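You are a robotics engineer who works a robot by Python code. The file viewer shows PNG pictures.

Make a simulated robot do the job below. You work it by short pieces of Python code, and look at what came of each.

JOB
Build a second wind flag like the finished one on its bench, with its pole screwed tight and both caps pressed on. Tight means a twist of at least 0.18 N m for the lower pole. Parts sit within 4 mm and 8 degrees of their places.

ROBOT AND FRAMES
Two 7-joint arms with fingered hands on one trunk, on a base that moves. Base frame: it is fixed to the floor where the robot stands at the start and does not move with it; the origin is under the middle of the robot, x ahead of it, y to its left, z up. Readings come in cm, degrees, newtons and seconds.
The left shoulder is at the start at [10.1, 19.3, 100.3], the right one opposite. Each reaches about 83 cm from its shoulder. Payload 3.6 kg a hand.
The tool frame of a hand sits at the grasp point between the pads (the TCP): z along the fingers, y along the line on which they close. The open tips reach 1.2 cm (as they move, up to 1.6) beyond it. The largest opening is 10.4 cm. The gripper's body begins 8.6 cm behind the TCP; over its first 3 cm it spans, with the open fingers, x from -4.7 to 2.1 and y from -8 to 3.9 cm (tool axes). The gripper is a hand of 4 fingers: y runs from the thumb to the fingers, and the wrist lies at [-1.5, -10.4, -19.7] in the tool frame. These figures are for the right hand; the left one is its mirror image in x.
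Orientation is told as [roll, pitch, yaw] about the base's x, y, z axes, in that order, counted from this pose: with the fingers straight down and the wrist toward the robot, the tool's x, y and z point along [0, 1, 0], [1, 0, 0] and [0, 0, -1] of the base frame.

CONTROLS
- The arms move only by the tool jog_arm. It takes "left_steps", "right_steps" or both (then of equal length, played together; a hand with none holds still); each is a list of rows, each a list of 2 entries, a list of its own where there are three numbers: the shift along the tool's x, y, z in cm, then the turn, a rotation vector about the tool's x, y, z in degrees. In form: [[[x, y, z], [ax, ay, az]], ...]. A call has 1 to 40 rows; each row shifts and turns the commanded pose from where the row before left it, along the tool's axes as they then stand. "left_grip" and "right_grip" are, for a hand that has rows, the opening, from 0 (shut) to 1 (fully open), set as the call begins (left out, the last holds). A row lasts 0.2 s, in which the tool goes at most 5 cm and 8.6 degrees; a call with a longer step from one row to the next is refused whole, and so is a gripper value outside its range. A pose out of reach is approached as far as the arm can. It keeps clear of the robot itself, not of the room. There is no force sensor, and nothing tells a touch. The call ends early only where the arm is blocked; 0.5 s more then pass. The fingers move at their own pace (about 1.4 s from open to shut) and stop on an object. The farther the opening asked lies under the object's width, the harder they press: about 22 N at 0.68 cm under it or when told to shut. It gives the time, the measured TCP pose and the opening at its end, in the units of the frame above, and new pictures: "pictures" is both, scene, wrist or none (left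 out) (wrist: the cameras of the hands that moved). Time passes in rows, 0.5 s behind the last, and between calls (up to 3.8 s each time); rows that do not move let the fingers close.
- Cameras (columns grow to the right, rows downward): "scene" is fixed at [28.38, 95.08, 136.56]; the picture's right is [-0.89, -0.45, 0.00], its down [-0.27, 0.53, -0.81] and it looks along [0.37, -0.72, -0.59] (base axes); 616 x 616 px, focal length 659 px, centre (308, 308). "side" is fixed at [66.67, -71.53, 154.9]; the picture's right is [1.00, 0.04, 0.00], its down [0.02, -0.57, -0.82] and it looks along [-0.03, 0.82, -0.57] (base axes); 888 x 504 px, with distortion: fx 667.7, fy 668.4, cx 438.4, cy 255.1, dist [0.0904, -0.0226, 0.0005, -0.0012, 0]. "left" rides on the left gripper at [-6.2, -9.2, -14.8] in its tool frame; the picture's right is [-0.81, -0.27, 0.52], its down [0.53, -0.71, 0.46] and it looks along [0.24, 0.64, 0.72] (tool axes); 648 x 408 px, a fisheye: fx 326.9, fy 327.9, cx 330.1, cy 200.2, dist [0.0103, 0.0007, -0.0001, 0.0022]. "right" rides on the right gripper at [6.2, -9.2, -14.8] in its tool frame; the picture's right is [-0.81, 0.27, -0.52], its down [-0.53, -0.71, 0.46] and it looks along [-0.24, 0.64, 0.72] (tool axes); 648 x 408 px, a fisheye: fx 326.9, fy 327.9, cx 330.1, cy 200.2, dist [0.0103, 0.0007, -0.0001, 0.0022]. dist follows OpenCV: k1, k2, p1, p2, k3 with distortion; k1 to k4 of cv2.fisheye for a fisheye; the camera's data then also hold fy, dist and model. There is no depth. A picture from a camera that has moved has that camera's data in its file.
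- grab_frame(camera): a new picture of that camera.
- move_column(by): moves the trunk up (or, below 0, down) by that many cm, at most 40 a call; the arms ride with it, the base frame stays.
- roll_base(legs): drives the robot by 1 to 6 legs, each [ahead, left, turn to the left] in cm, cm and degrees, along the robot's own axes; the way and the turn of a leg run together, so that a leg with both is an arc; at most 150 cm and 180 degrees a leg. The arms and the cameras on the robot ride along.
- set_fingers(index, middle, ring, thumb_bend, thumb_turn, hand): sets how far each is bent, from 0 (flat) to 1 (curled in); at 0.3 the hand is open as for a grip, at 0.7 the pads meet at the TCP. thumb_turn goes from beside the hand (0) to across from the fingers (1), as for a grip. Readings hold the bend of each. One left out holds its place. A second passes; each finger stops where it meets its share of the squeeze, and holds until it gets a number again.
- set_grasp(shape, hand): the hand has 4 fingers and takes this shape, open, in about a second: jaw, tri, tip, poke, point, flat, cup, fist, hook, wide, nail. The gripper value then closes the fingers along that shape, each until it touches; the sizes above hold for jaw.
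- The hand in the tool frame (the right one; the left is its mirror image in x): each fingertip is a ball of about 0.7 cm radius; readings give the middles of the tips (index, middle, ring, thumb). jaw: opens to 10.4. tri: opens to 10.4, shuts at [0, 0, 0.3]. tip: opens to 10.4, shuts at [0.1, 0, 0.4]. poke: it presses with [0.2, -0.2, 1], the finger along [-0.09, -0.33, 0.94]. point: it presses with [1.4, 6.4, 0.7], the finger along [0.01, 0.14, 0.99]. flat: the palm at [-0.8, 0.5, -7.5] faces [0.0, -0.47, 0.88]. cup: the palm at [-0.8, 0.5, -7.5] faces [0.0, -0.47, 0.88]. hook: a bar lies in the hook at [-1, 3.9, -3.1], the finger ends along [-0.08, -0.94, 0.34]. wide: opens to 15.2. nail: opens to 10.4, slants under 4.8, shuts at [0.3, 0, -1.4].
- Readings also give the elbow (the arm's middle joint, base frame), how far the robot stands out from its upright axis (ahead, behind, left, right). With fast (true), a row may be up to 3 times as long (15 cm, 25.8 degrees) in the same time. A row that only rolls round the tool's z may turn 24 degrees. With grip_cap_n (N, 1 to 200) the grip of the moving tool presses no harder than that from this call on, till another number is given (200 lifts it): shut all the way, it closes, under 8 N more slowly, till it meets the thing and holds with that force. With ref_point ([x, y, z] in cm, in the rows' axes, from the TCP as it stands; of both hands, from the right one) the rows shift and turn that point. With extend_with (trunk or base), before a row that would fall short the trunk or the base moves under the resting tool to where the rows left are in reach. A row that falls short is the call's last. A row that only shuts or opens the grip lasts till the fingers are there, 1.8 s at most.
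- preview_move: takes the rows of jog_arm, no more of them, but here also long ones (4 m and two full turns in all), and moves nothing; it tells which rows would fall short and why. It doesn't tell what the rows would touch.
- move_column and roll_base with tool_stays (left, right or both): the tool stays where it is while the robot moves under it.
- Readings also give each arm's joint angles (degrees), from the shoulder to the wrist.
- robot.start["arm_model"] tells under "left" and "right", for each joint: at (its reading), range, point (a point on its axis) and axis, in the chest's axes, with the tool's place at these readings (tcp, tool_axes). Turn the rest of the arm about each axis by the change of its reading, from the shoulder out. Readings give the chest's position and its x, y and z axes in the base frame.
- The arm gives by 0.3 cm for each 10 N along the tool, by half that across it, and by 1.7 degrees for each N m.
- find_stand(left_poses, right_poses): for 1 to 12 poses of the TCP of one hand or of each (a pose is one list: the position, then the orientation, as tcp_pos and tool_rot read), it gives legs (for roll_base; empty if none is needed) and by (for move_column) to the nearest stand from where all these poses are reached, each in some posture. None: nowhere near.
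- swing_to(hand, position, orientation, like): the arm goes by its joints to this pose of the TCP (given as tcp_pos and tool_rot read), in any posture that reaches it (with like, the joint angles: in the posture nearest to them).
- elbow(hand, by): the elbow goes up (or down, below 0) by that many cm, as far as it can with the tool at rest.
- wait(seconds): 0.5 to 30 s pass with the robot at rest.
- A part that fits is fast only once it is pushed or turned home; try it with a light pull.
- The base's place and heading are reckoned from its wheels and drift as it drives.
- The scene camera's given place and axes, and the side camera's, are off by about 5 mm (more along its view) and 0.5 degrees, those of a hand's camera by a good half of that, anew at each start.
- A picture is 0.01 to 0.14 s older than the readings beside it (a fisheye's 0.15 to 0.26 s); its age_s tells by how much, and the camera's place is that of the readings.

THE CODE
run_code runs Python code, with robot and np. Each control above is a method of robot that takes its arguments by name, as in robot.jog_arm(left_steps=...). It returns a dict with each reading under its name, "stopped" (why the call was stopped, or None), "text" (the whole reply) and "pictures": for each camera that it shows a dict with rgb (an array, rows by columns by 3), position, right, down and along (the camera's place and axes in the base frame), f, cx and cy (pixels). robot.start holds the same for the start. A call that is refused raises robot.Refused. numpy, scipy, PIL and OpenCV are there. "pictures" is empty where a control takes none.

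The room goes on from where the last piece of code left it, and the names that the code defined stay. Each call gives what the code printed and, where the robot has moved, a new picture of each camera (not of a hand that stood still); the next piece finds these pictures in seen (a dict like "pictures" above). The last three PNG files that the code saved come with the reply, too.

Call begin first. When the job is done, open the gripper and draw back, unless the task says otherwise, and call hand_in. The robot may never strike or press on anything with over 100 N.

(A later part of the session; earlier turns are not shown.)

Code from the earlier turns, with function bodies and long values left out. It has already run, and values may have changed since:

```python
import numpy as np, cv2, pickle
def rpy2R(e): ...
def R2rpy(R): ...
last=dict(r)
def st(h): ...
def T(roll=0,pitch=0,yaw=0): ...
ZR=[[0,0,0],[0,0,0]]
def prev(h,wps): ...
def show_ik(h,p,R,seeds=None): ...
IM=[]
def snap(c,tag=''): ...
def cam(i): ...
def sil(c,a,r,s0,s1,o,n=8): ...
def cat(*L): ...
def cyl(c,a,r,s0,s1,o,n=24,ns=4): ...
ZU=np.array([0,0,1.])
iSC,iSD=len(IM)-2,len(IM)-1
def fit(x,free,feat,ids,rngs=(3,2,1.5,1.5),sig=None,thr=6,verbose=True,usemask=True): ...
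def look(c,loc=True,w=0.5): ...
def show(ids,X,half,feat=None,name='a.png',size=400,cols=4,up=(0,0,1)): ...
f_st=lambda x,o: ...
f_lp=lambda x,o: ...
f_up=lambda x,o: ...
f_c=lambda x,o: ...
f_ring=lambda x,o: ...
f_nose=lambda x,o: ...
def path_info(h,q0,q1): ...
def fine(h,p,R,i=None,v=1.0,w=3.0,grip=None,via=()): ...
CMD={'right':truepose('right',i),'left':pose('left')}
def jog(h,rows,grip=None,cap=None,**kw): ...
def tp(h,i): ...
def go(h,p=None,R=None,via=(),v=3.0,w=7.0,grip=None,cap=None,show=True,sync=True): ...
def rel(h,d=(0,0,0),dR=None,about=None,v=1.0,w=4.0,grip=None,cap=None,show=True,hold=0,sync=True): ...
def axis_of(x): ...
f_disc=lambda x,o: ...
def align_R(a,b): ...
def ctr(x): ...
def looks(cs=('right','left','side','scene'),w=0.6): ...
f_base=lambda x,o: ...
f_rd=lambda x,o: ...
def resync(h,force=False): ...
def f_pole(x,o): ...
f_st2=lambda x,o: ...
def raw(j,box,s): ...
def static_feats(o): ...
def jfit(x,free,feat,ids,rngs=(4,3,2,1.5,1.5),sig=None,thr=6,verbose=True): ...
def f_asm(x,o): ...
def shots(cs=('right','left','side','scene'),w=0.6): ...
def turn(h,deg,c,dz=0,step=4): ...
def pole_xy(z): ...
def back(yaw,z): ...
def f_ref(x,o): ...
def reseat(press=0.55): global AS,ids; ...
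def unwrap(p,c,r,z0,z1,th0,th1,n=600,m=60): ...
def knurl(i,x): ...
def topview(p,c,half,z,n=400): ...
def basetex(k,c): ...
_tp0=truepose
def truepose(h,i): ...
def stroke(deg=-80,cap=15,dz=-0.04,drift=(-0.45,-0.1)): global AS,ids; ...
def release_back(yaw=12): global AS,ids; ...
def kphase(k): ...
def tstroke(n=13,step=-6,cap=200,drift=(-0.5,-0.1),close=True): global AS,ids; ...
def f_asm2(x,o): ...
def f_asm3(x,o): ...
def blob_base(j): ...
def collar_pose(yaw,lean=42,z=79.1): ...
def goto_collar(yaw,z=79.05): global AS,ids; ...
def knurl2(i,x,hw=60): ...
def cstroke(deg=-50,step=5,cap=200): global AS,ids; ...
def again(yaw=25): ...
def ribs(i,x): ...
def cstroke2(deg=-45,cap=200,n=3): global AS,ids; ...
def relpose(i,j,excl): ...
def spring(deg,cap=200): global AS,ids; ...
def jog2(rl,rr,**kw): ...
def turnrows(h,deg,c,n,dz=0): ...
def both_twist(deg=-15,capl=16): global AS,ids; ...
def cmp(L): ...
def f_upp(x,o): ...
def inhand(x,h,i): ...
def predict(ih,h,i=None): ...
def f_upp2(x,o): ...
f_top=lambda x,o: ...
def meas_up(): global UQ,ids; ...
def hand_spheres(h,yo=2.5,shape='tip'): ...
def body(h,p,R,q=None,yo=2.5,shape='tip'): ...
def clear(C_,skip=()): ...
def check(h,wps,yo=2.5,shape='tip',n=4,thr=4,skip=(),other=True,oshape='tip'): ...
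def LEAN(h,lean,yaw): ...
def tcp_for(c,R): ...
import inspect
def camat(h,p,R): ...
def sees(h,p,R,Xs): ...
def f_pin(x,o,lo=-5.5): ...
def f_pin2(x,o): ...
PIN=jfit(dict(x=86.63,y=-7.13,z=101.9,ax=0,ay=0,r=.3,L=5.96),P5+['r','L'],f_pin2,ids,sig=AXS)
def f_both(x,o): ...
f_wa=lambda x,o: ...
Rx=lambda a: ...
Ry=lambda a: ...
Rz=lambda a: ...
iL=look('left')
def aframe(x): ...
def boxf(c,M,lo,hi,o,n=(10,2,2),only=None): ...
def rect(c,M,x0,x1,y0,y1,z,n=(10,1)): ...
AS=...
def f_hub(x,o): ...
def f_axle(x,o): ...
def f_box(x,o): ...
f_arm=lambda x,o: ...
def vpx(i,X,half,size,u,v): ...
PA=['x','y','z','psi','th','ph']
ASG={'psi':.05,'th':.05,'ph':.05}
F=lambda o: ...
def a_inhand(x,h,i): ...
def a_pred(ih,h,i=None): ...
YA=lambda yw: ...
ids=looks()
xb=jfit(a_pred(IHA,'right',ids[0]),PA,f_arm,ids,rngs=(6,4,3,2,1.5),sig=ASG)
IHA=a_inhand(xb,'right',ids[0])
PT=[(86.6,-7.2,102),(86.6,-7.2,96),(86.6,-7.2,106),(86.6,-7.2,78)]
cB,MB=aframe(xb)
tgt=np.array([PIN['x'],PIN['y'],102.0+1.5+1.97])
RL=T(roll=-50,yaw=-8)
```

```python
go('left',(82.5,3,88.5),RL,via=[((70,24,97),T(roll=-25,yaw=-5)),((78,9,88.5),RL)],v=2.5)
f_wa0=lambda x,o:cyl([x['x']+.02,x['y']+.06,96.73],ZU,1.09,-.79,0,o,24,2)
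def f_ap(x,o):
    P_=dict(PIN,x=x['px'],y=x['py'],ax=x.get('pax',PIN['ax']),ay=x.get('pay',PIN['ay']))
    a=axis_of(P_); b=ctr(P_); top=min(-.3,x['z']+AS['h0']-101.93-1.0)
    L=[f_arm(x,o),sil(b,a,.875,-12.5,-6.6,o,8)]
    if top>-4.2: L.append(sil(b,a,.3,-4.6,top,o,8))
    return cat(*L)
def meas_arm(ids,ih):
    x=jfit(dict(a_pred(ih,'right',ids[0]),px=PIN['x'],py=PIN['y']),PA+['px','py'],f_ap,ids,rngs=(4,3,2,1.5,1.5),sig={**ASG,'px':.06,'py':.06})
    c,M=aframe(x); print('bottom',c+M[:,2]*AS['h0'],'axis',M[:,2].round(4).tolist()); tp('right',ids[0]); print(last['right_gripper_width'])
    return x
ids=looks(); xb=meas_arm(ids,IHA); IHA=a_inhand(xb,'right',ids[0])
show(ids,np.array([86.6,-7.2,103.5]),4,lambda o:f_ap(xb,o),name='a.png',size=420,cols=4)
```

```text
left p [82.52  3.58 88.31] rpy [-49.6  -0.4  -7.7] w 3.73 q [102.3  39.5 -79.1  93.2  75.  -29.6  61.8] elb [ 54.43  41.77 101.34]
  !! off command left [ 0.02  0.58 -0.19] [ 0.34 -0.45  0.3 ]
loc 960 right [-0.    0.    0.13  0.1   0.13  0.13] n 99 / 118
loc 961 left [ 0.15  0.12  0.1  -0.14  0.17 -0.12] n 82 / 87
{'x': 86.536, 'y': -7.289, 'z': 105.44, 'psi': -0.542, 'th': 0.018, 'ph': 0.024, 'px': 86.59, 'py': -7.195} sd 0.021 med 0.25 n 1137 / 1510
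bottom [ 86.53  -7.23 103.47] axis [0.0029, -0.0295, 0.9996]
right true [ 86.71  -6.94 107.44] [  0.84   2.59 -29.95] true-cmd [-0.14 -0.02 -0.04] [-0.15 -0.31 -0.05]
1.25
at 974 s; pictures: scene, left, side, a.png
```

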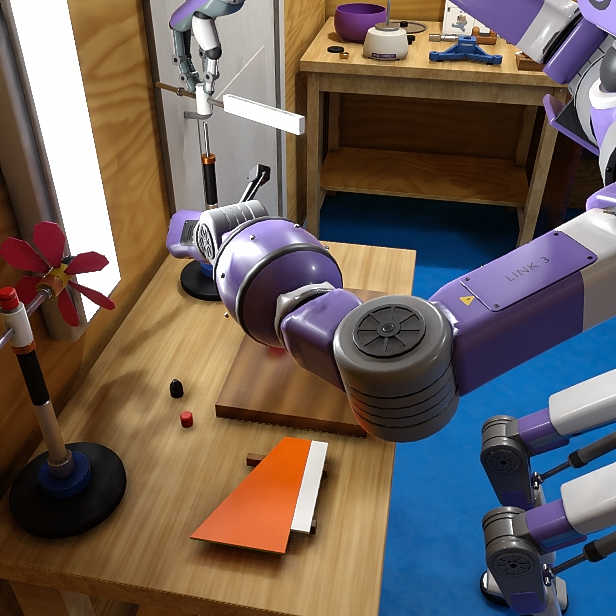

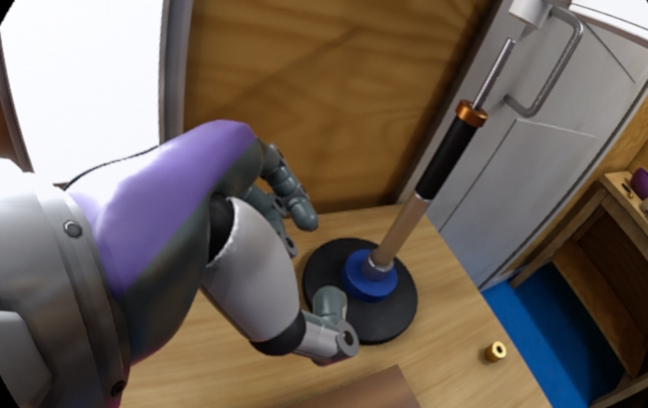

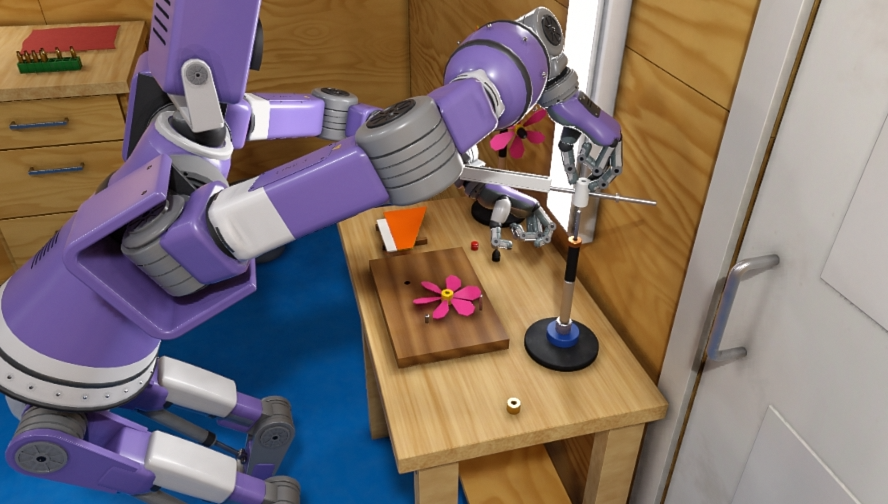

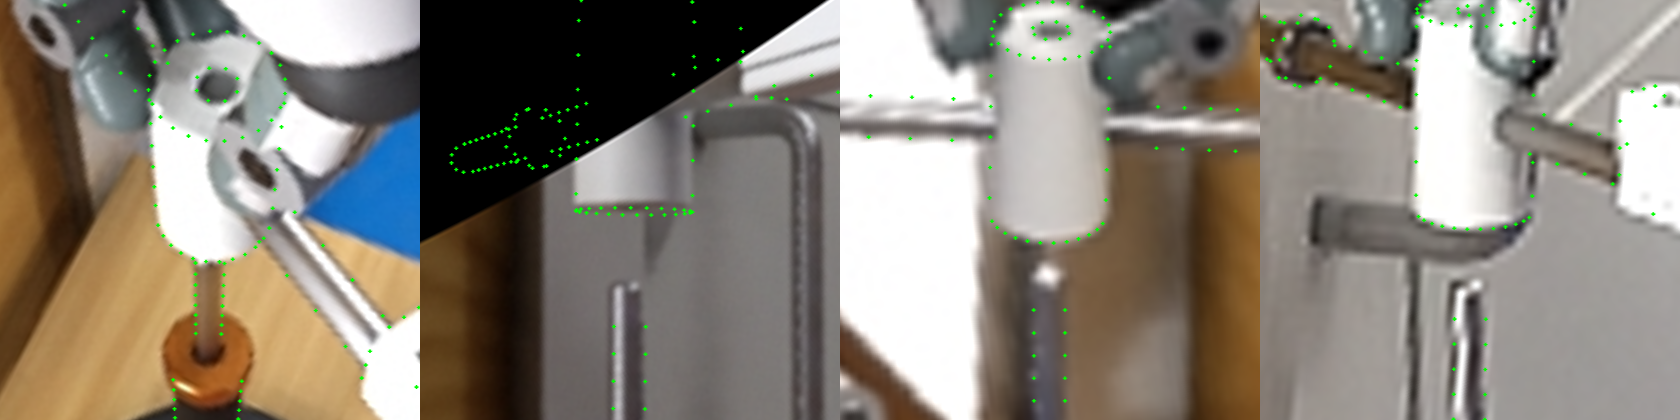

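```python
PAX=np.array([-0.003,-0.007,1.]); PAX/=np.linalg.norm(PAX); PIN.update(ax=PAX[0],ay=PAX[1])
cB,MB=aframe(xb); b=cB+MB[:,2]*AS['h0']
PIN.update(x=xb['px'],y=xb['py'])
rel('right',np.array([PIN['x'],PIN['y'],102.27])-b,align_R(MB[:,2],PAX),about=b,v=0.3,w=1,show=False,hold=2)
ids=looks(); xb=meas_arm(ids,IHA); IHA=a_inhand(xb,'right',ids[0])
show(ids,np.array([86.6,-7.2,102.5]),3,lambda o:f_ap(xb,o),name='a.png',size=420,cols=4)
```

```text
loc 964 right [-0.02  0.04  0.15 -0.02  0.04  0.15] n 86 / 107
loc 965 left [ 0.14  0.12  0.09 -0.14  0.16 -0.12] n 78 / 88
{'x': 86.676, 'y': -7.231, 'z': 104.33, 'psi': -0.495, 'th': -0.002, 'ph': 0.025, 'px': 86.616, 'py': -7.154} sd 0.02 med 0.25 n 1148 / 1521
bottom [ 86.7   -7.19 102.36] axis [-0.0136, -0.0213, 0.9997]
right true [ 86.87  -6.87 106.33] [  0.05   1.95 -30.02] true-cmd [-0.02 -0.08  0.06] [ 0.14 -0.13 -0.08]
1.32
at 976 s; pictures: scene, right, side, a.png
```

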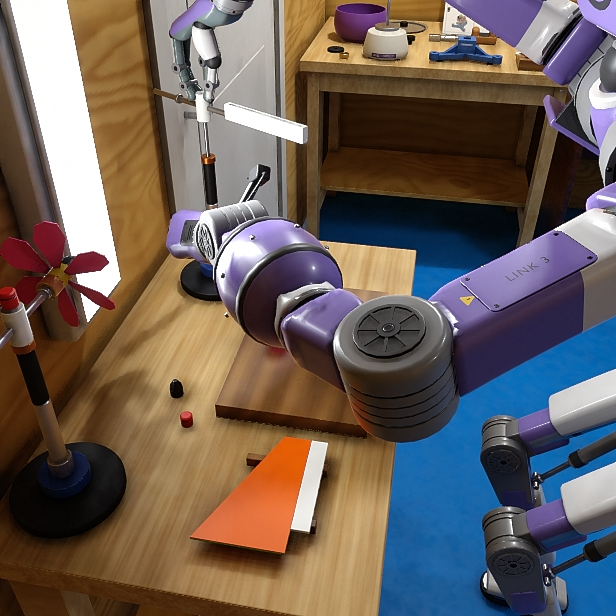

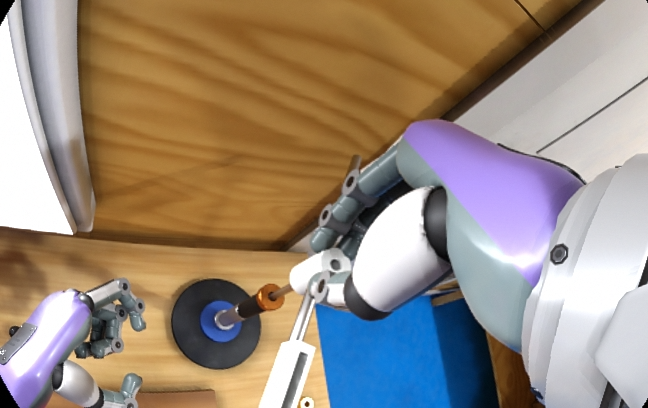

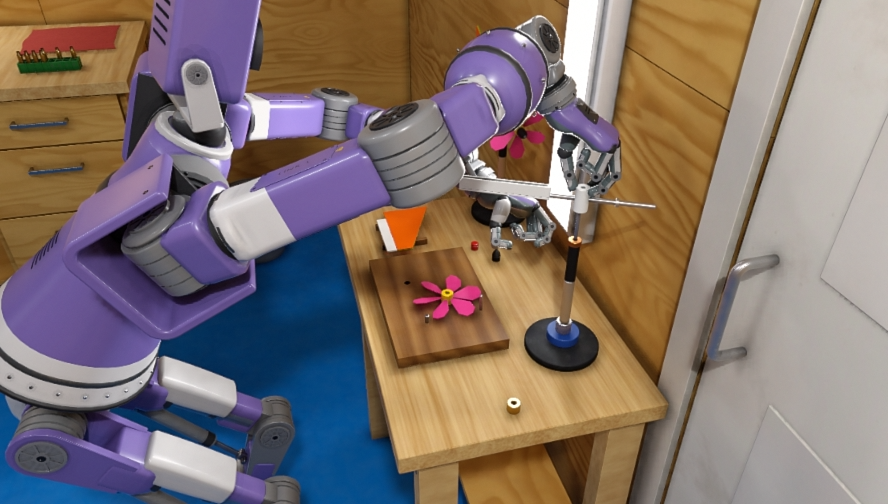

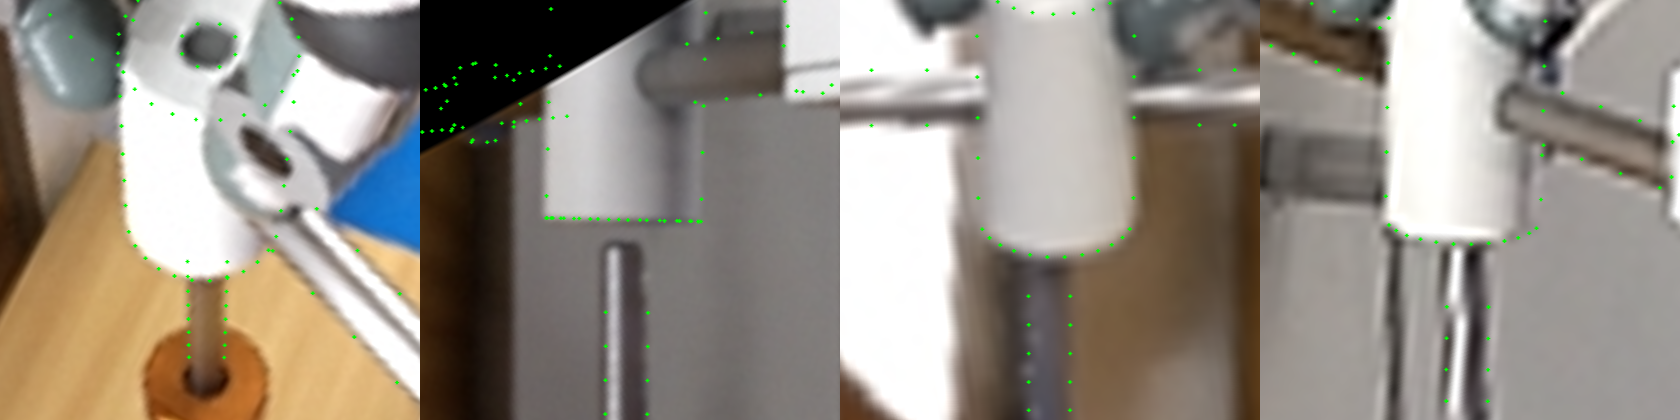

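```python
cB,MB=aframe(xb); b=cB+MB[:,2]*AS['h0']
PIN.update(x=xb['px'],y=xb['py'])
rel('right',np.array([PIN['x'],PIN['y'],102.17])-b,align_R(MB[:,2],PAX),about=b,v=0.3,w=1,show=False,hold=2)
ids=looks(); xb=meas_arm(ids,IHA); IHA=a_inhand(xb,'right',ids[0]); print(last['right_fingertips'],IHA)
show(ids,np.array([86.6,-7.2,102.5]),3,lambda o:f_ap(xb,o),name='a.png',size=420,cols=4)
```

```text
loc 968 right [-0.01  0.02  0.08  0.03  0.    0.04] n 92 / 108
loc 969 left [ 0.14  0.12  0.1  -0.15  0.17 -0.13] n 77 / 86
{'x': 86.526, 'y': -7.173, 'z': 104.218, 'psi': -0.532, 'th': -0.011, 'ph': 0.0, 'px': 86.615, 'py': -7.146} sd 0.02 med 0.25 n 1166 / 1522
bottom [ 86.55  -7.18 102.25] axis [-0.0099, 0.0056, 0.9999]
right true [ 86.72  -6.78 106.15] [ -1.44   1.82 -30.02] true-cmd [-0.12 -0.07  0.07] [-0.4  -0.1  -0.02]
1.33
[[0.87, 1.01, 0.47], [-0.82, 1.36, 0.46], [-2.51, -0.42, -6.61], [0.12, -1.5, 0.26]] (array([-0.39,  0.09,  1.94]), array([[-0.01,  1.  , -0.03],
       [ 1.  ,  0.01, -0.04],
       [-0.04, -0.03, -1.  ]]))
at 978 s; pictures: scene, side, a.png
```

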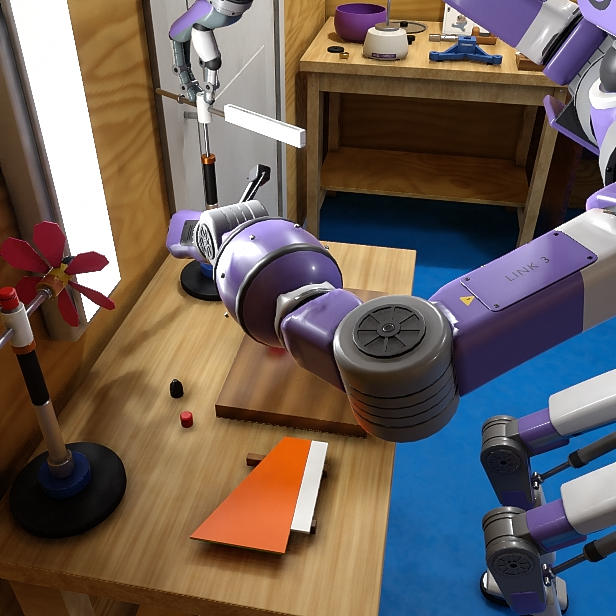

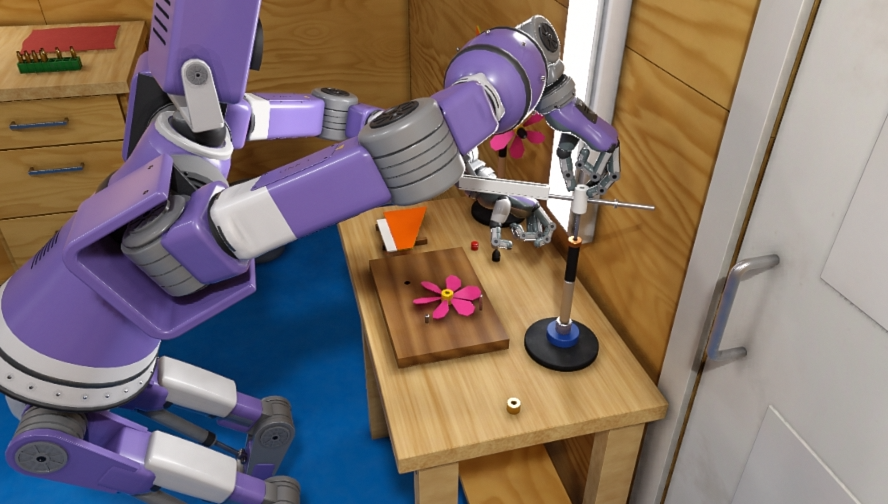

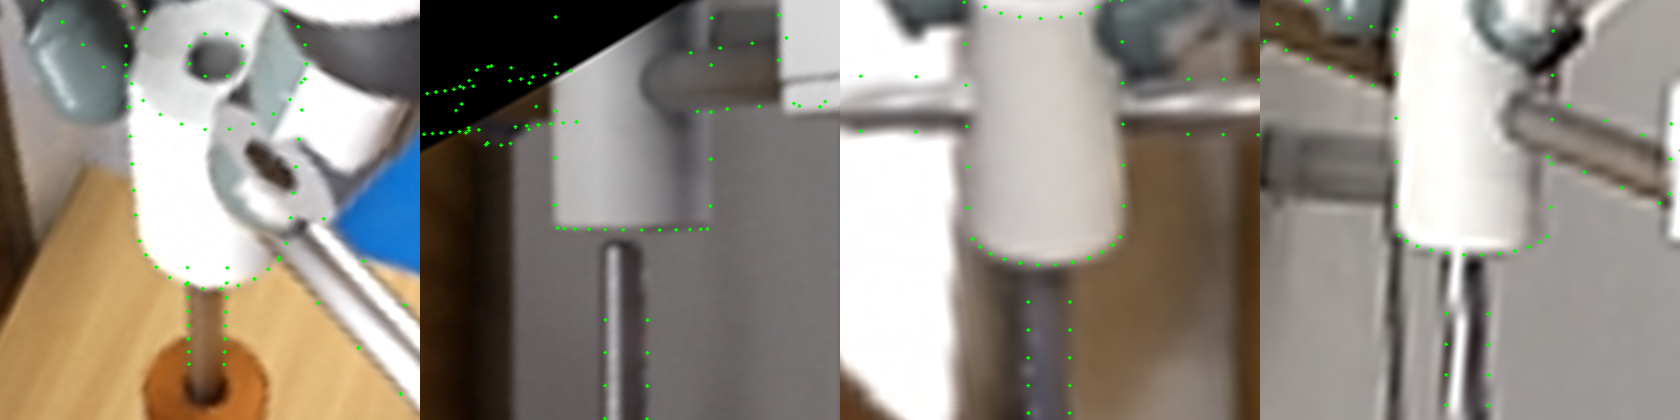

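```python
rel('right',(0.05,0.03,-0.1),v=0.2,show=False,hold=2)
rel('right',(0,0,-0.55),v=0.12,show=False)
ids=looks(); xb=meas_arm(ids,IHA); print(a_inhand(xb,'right',ids[0]))
show(ids,np.array([86.6,-7.2,102.5]),3,lambda o:f_ap(xb,o),name='a.png',size=420,cols=4)
```

```text
loc 972 right [0.03 0.01 0.1  0.05 0.1  0.13] n 92 / 111
loc 973 left [ 0.15  0.12  0.09 -0.15  0.14 -0.14] n 80 / 87
{'x': 86.605, 'y': -7.139, 'z': 103.534, 'psi': -0.532, 'th': -0.014, 'ph': 0.001, 'px': 86.617, 'py': -7.15} sd 0.02 med 0.25 n 1164 / 1536
bottom [ 86.63  -7.15 101.56] axis [-0.013, 0.0063, 0.9999]
right true [ 86.79  -6.72 105.51] [ -1.41   1.84 -30.02] true-cmd [-0.1  -0.05  0.08] [-0.36 -0.11 -0.03]
1.33
(array([-0.41,  0.11,  1.98]), array([[-0.01,  1.  , -0.03],
       [ 1.  ,  0.01, -0.05],
       [-0.05, -0.03, -1.  ]]))
at 981 s; pictures: scene, right, side, a.png
```

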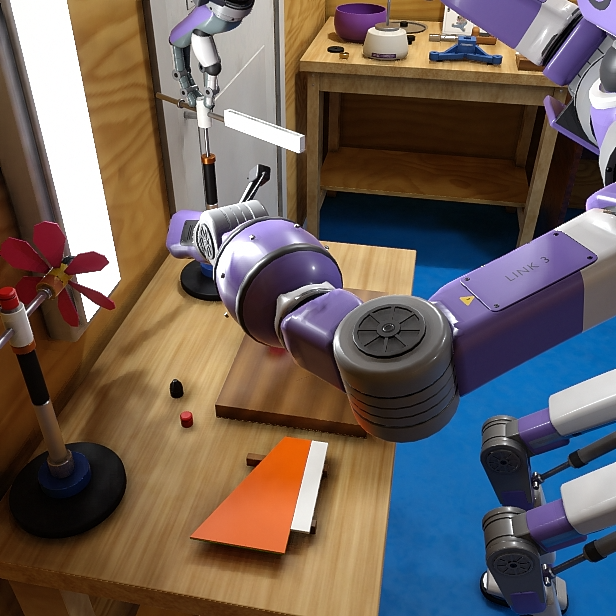

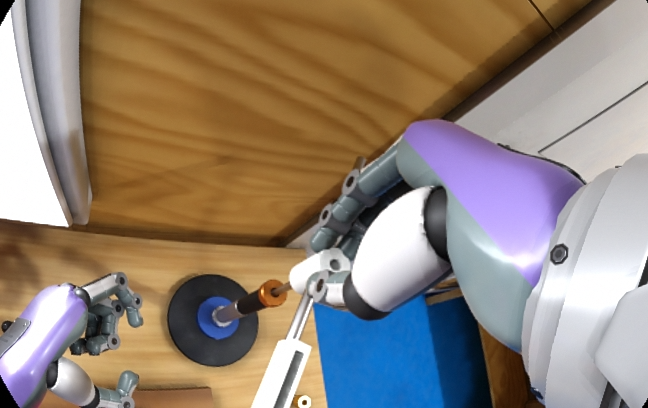

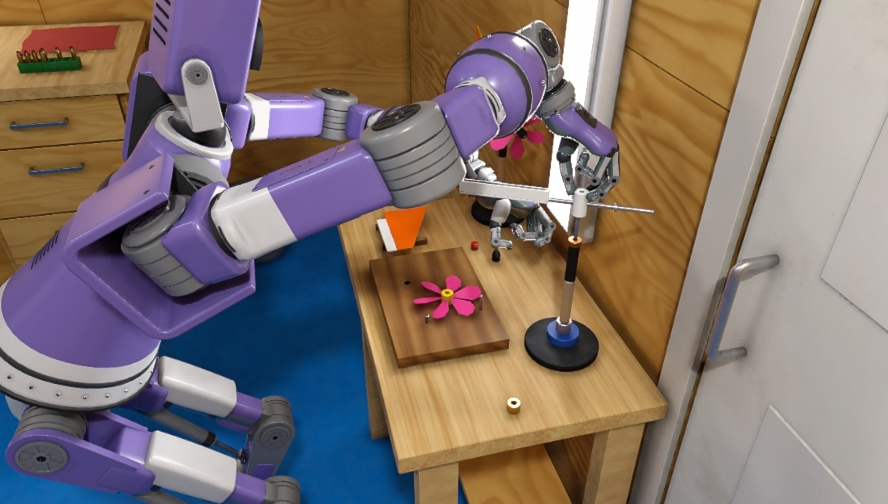

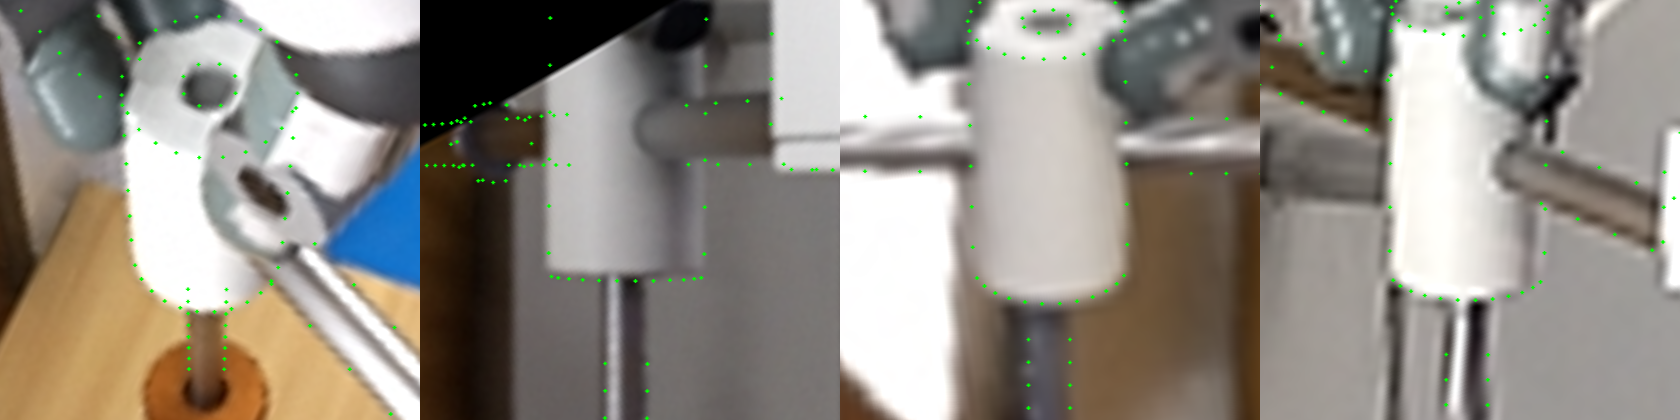

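```python
cB,MB=aframe(xb); b=cB+MB[:,2]*AS['h0']
rel('right',(0,0,-0.2),align_R(MB[:,2],(PAX+MB[:,2])/2),about=b,v=0.2,show=False)
for dz in (1.3,1.5,1.5):
    rel('right',-PAX*dz,v=0.25,show=False)
    ids=looks(); xb=meas_arm(ids,IHA); ih=a_inhand(xb,'right',ids[0]); print(ih[0])
    if abs(ih[0][2]-IHA[0][2])>0.25 or (truepose('right',ids[0])[0]-CMD['right'][0])[2]>0.3: print('resist'); break
show(ids,np.array([86.6,-7.2,99.5]),4,lambda o:f_ap(xb,o),name='a.png',size=420,cols=4)
```

```text
loc 976 right [ 0.03  0.05  0.11 -0.03  0.23  0.04] n 94 / 107
loc 977 left [ 0.14  0.12  0.1  -0.15  0.17 -0.13] n 77 / 86
{'x': 86.632, 'y': -7.054, 'z': 102.019, 'psi': -0.529, 'th': -0.013, 'ph': -0.009, 'px': 86.607, 'py': -7.147} sd 0.02 med 0.25 n 1191 / 1540
bottom [ 86.65  -7.08 100.05] axis [-0.007, 0.0146, 0.9999]
right true [ 86.84  -6.66 103.97] [ -1.12   2.15 -30.04] true-cmd [-0.07  0.03  0.04] [-0.34 -0.27 -0.06]
1.33
[-0.41  0.09  1.95]
loc 980 right [0.04 0.01 0.1  0.06 0.07 0.09] n 81 / 104
loc 981 left [ 0.14  0.12  0.1  -0.15  0.17 -0.13] n 76 / 87
{'x': 86.655, 'y': -7.088, 'z': 100.416, 'psi': -0.524, 'th': -0.01, 'ph': 0.003, 'px': 86.61, 'py': -7.172} sd 0.024 med 0.25 n 1149 / 1495
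bottom [86.67 -7.09 98.45] axis [-0.0096, 0.0027, 1.0]
right true [ 86.87  -6.7  102.34] [ -1.07   2.15 -29.92] true-cmd [-0.04 -0.02 -0.09] [-0.3  -0.29  0.06]
1.33
[-0.41  0.07  1.93]
loc 984 right [ 0.    0.03  0.1  -0.06  0.12  0.08] n 80 / 102
loc 985 left [ 0.15  0.12  0.1  -0.15  0.15 -0.14] n 81 / 87
{'x': 86.642, 'y': -7.081, 'z': 98.995, 'psi': -0.524, 'th': -0.013, 'ph': 0.009, 'px': 86.61, 'py': -7.179} sd 0.024 med 0.25 n 1156 / 1506
bottom [86.67 -7.08 97.03] axis [-0.0156, -0.0012, 0.9999]
right true [ 86.86  -6.66 100.91] [ -1.09   2.08 -29.99] true-cmd [-0.07  0.   -0.01] [-0.35 -0.34 -0.01]
1.33
[-0.43  0.09  1.93]
at 989 s; pictures: scene, right, side, a.png
```

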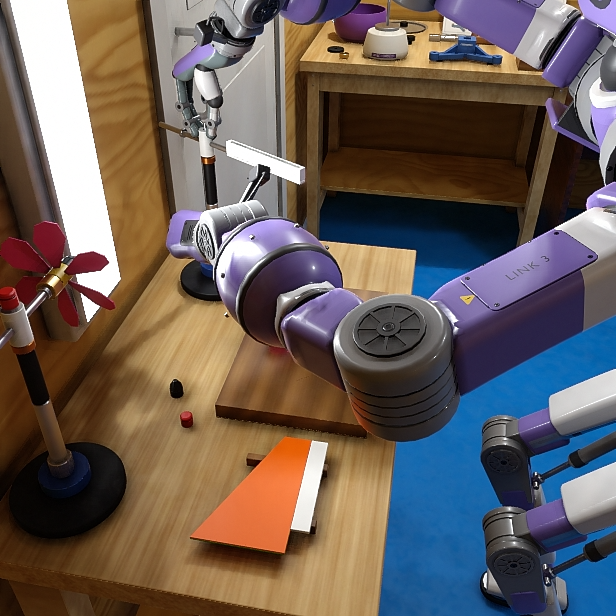

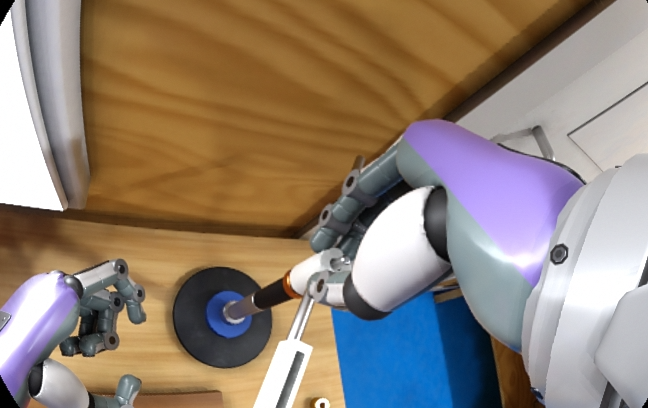

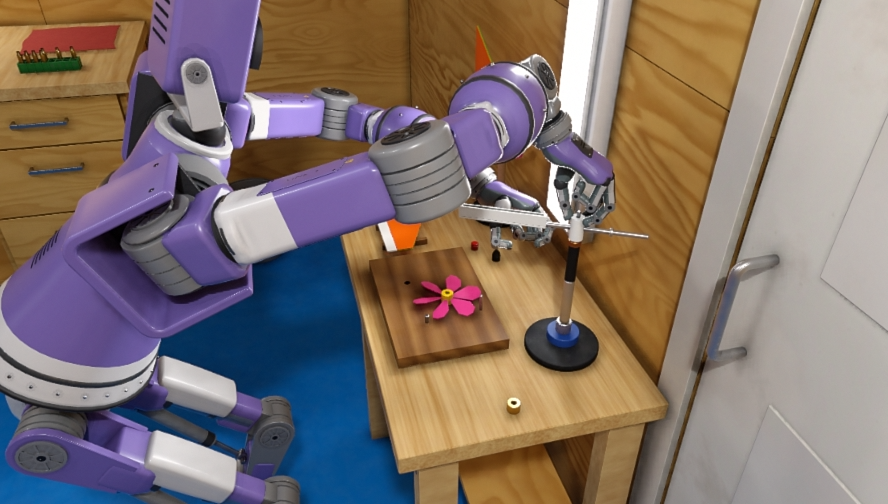

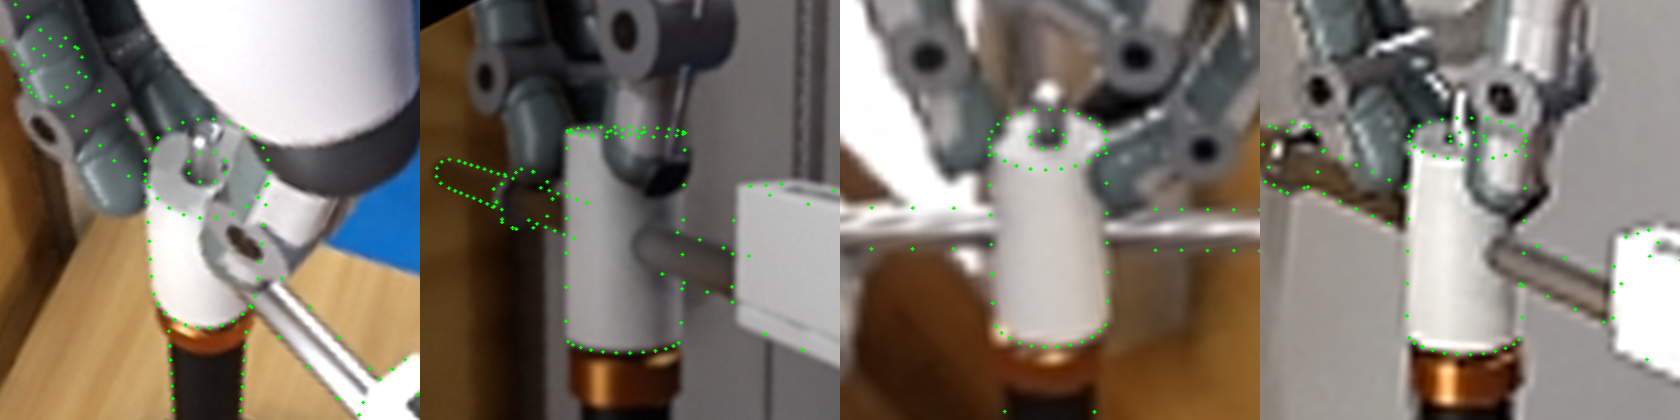

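```python
rel('right',-PAX*0.25,v=0.15,show=False)
go('left',(70,30,94),T(roll=-10),via=[((77,12,88.5),RL)],v=2.5)
for i in (7,8,9,15): print(i,IM[i]['cam'],cam(i)['position'].round(1),IM[i].get('e'))
xr=dict(x=90.87,y=39.3,z=98.75,psi=-np.pi/2,th=0.,ph=0.)
def f_refarm(x,o):
    c,M=aframe(x); return cat(sil(c,M[:,2],1.1,-2,2,o,6),sil(c,M[:,0],.39,1.6,5,o,6),sil(c,M[:,0],.39,-4.4,-1.6,o,4),boxf(c,M,[AS['b0'],-AS['bw'],AS['bb']],[AS['b1'],AS['bw'],AS['bt']],o,(14,3,3)))
show([7,8,15,iL,iSD,iSC],np.array([90.87,43,101]),16,lambda o:f_refarm(xr,o),name='a.png',size=520,cols=3)
```

```text
left p [69.97 30.42 93.88] rpy [-9.7 -0.4  0.3] w 3.73 q [113.8  80.1 -73.4 128.4  70.  -66.2  55.4] elb [ 38.31  54.61 109.4 ]
7 right [ 60.9  28.2 107.9] [-0.03  0.02  0.06 -0.02  0.05 -0.05]
8 right [ 60.1  35.6 107.8] [-0.01  0.05  0.06 -0.02  0.07 -0.13]
9 right [ 66.   30.4 104.3] [ 0.03 -0.06 -0.13 -0.04  0.19 -0.06]
15 left [ 55.1  35.5 106.8] [-0.14  0.01 -0.04  0.01 -0.01  0.04]
at 993 s; pictures: scene, left, side, a.png
```

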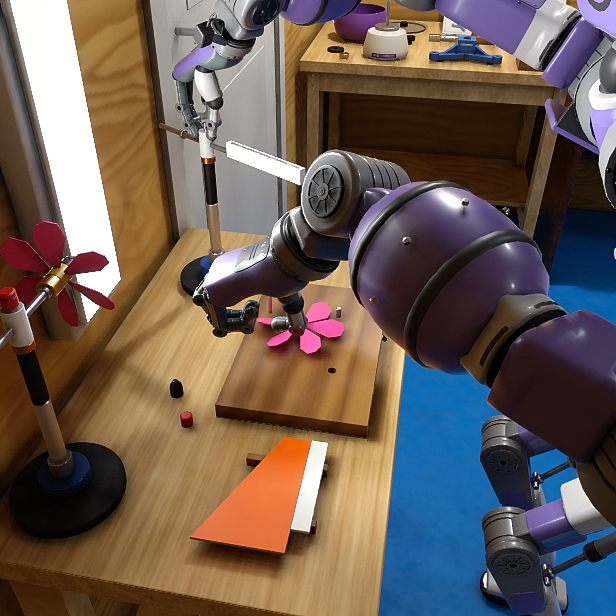

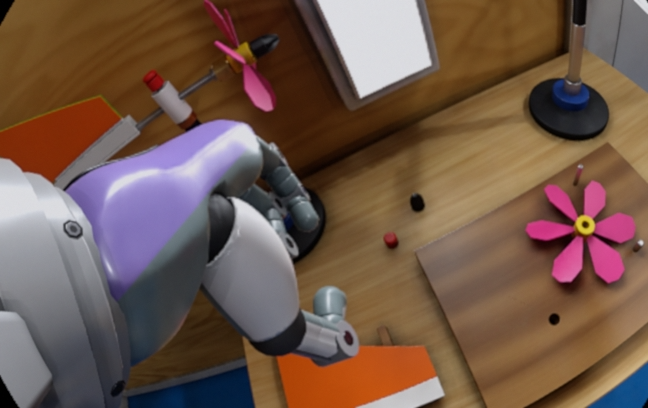

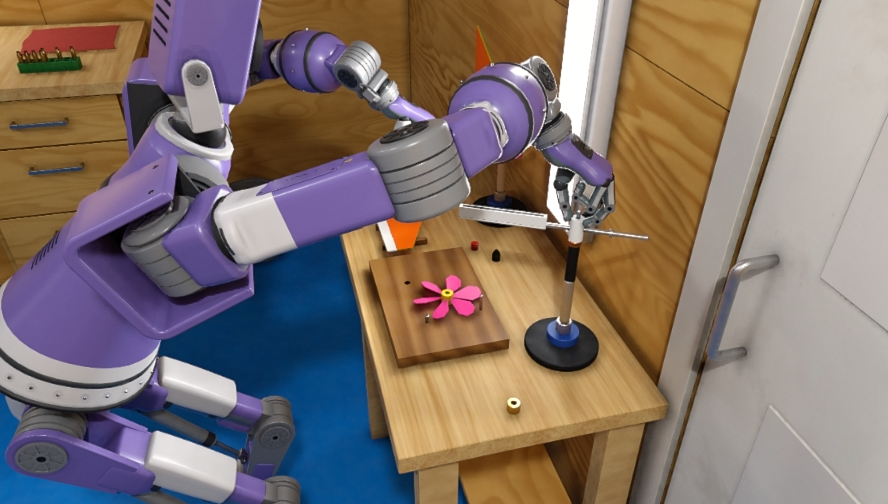

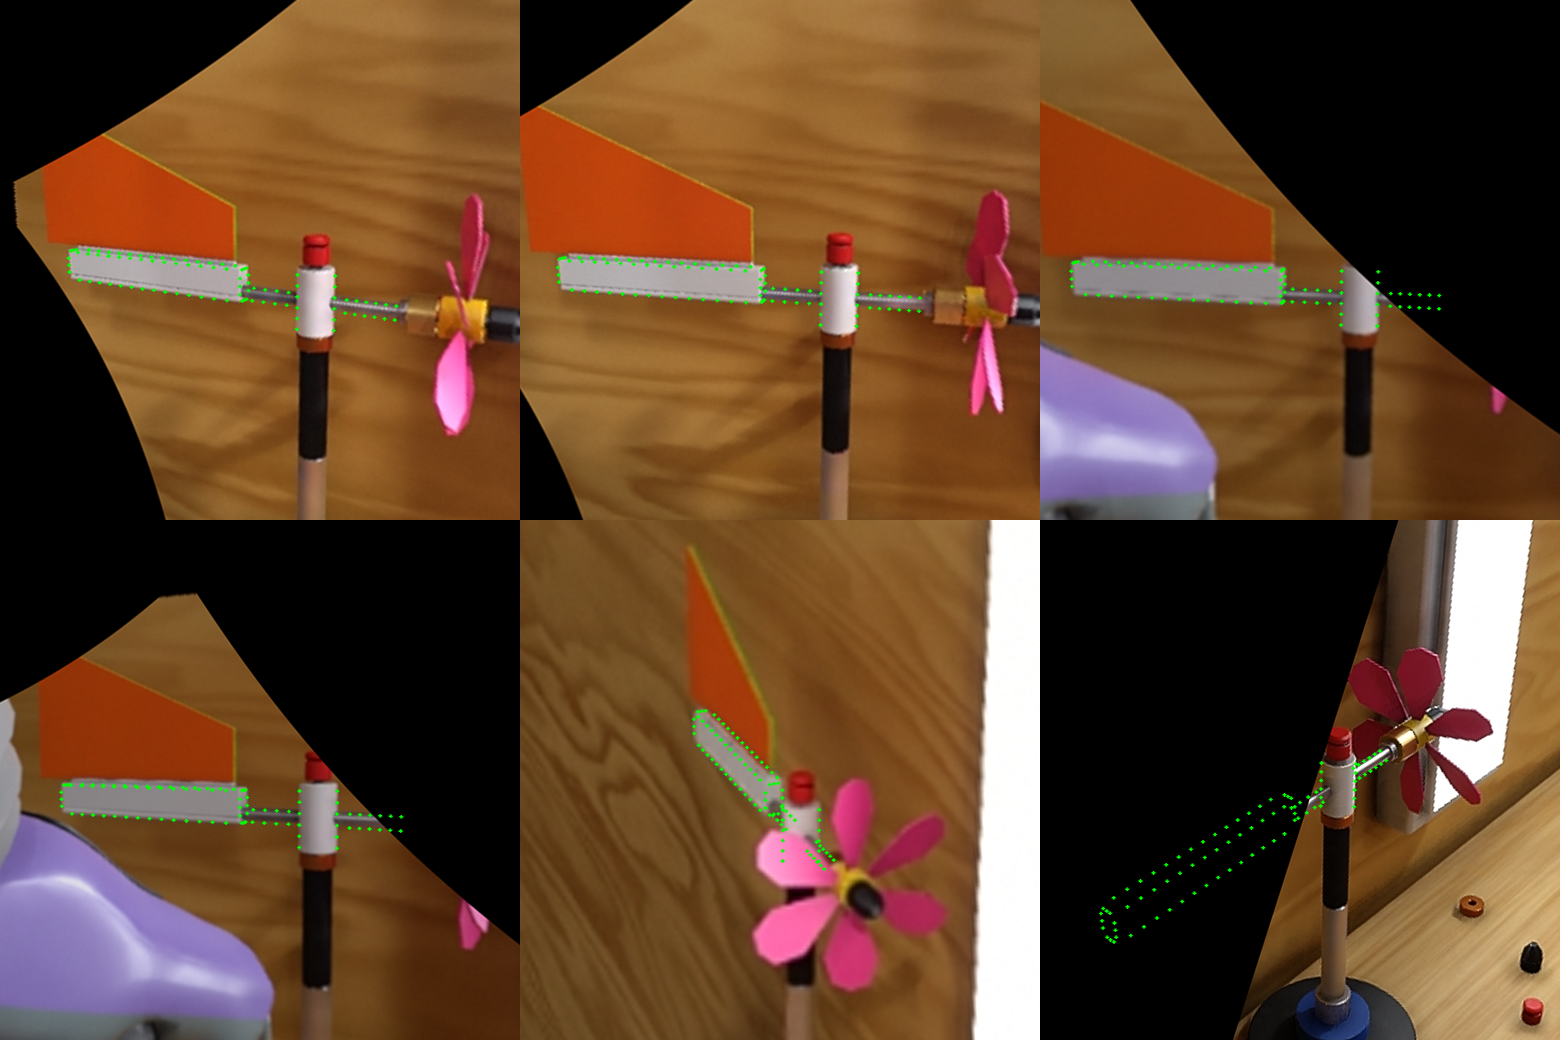

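```python
cP=np.array([86.62,-7.13,100.])
p0,R0=CMD['right']
wps=[(cP+Rz(a)@(p0-cP),Rz(a)@R0) for a in (-15,-30,-45,-60)]
check('right',wps,yo=2,shape='tri',thr=8,skip=('pole',))
prev('right',wps)
```

```text
[ 87.03  -6.76 100.68] q [ 146.   17. -108.   70.   80.  -91.   94.] err 0.00 {'wall': (6.8, 2)}
[ 87.12  -6.88 100.68] q [ 145.   12. -109.   61.   82.  -98.  103.] err 0.00 {'wall': (7.3, 2), 'lamp': (6.0, 23)}
[ 87.16  -7.02 100.68] q [ 143.    5. -110.   49.   85. -105.  110.] err 0.00 {'wall': (5.2, 23), 'lamp': (5.1, 23)}
[ 87.17  -7.16 100.68] q [ 139.   -3. -111.   30.   86. -111.  114.] err 0.01 {'wall': (2.8, 23), 'lamp': (5.1, 23)}
every row is in reach
right fingertips at the last pose, as now bent (base frame): [[87.1, 18.3, 100.2], [86.3, 16.7, 100.2], [83.9, 16.4, 107.2], [84.7, 19.3, 100.5]]
at 993 s; pictures: scene, side
```

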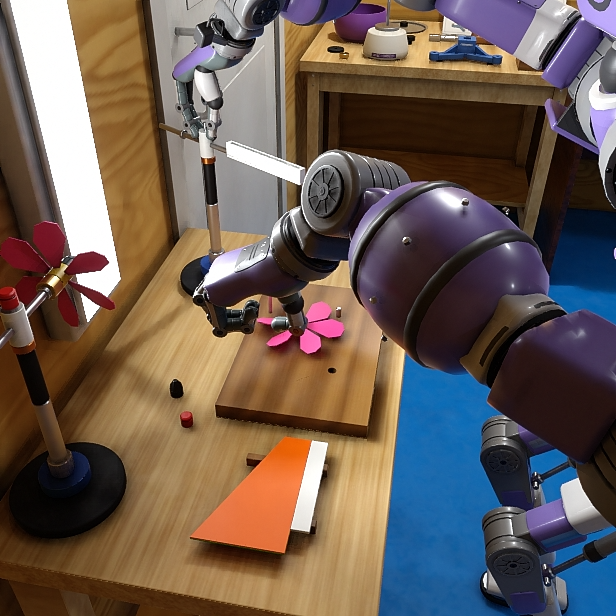

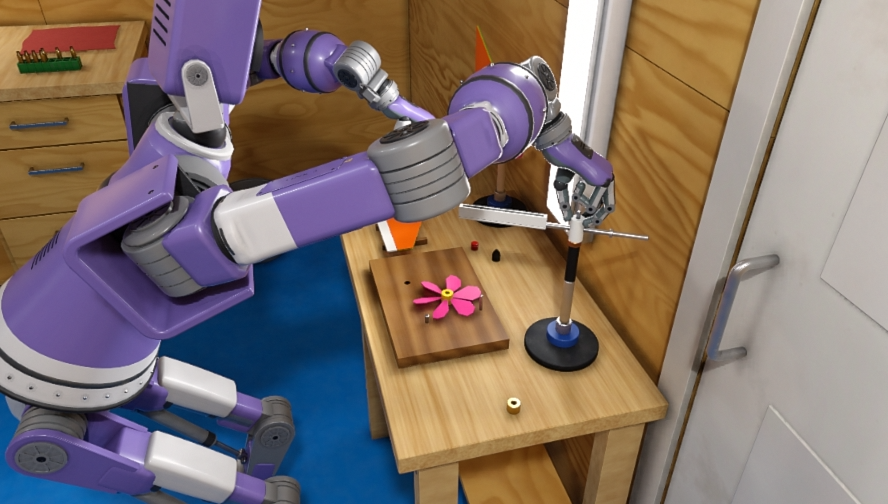

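```python
turn('right',-30,cP,step=2.5)
jog('right',[ZR],grip=0.30,cap=12); jog('right',[ZR]*2)
ids=looks(('right','side','scene'))
xb=jfit(dict(xb,z=98.72,psi=-np.radians(60)),PA,f_arm,ids,rngs=(6,4,3,2,1.5),sig=ASG); print(np.degrees(xb['psi']))
p,R=tp('right',ids[0]); ft=np.array(last['right_fingertips']); cB,MB=aframe(xb); print(((p+ft@R.T)-cB)@MB)
show(ids,np.array([86.6,-7.2,99.5]),5,lambda o:f_arm(xb,o),name='a.png',size=500,cols=3)
```

```text
!! off command right [-0.07  0.24 -0.03] [  0.78   2.22 -29.88]
loc 988 right [-0.02  0.    0.22  0.17  0.07  0.13] n 76 / 81
{'x': 86.626, 'y': -7.101, 'z': 98.833, 'psi': -1.03, 'th': -0.023, 'ph': -0.009} sd 0.017 med 0.22 n 948 / 1213
-59.0410801201679
right true [ 87.07  -6.93 100.63] [ -0.18  -0.37 -29.96] true-cmd [-0.05 -0.05 -0.04] [-0.34 -0.22  0.04]
[[ 2.38  1.32  1.27]
 [ 2.36 -0.34  1.31]
 [-0.26 -1.99  7.4 ]
 [-2.24  0.54  1.66]]
at 999 s; pictures: scene, right, side, a.png
```

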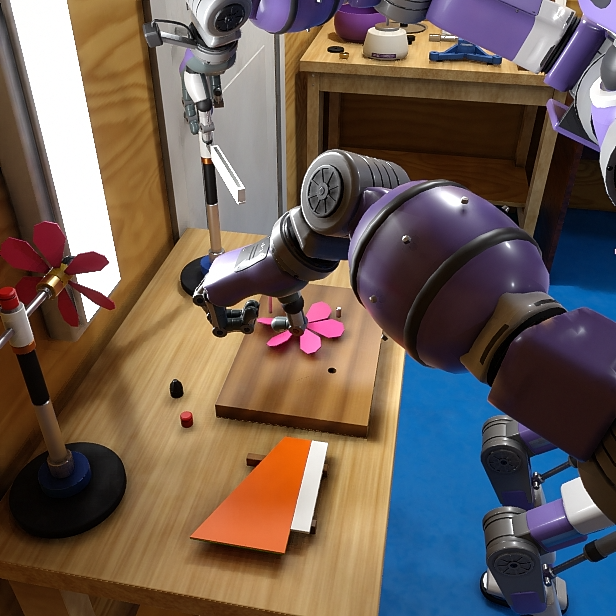

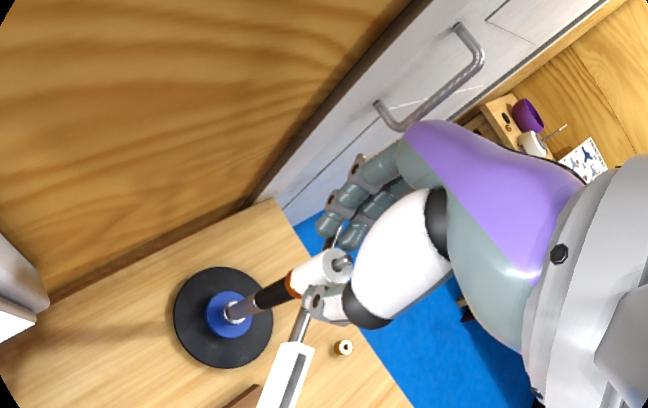

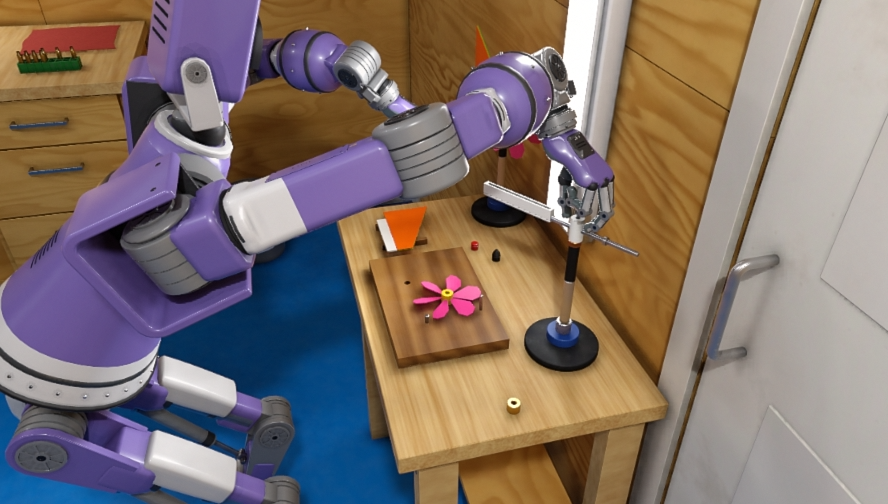

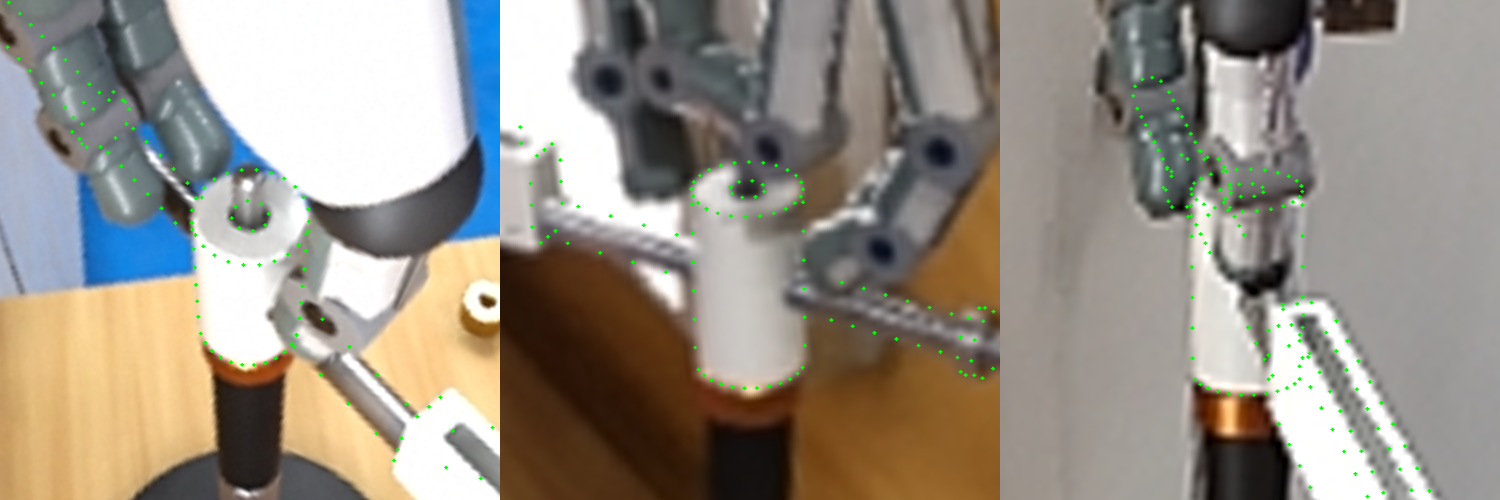

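```python
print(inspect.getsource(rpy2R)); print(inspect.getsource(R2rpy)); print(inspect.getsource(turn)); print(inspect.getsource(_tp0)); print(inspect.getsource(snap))
R0=np.array([[0.,1,0],[1,0,0],[0,0,-1]])
st('right'); tp('right',ids[0]); st('left')
# list the global names that helper functions depend on, so as not to overwrite them
import types
dep=set()
def names(co):
    s=set(co.co_names)
    for c in co.co_consts:
        if hasattr(c,'co_code'): s|=names(c)
    return s
for k,v in list(globals().items()):
    if isinstance(v,types.FunctionType) and v.__globals__ is globals(): dep|=names(v.__code__)
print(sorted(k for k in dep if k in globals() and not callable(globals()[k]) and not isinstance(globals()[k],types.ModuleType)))
```

```text
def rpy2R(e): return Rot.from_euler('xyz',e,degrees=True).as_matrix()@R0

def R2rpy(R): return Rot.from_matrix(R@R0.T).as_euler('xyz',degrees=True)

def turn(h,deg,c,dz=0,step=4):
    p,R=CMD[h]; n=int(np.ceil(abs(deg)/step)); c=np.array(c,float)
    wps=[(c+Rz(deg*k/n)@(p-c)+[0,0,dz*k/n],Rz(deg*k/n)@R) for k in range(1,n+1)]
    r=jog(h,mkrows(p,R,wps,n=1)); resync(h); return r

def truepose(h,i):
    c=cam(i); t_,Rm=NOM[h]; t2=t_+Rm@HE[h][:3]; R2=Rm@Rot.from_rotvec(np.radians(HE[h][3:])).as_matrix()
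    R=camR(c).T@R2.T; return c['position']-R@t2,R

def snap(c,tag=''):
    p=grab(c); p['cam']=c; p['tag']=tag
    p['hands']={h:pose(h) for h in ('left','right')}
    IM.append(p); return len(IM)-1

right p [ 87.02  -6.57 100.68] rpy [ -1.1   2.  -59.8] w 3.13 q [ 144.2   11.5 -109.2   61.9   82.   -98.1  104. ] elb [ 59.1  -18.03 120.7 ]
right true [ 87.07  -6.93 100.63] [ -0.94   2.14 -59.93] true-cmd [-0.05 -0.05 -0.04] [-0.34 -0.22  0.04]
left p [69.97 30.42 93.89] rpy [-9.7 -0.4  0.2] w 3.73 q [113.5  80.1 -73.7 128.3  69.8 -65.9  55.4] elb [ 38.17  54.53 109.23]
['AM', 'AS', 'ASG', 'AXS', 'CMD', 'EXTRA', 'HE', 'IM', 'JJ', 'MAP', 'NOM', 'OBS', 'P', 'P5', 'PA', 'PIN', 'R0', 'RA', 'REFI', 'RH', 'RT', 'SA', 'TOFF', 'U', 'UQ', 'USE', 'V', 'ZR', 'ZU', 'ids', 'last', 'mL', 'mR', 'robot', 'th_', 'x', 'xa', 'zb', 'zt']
at 999 s; pictures: none, as the robot has not moved
```

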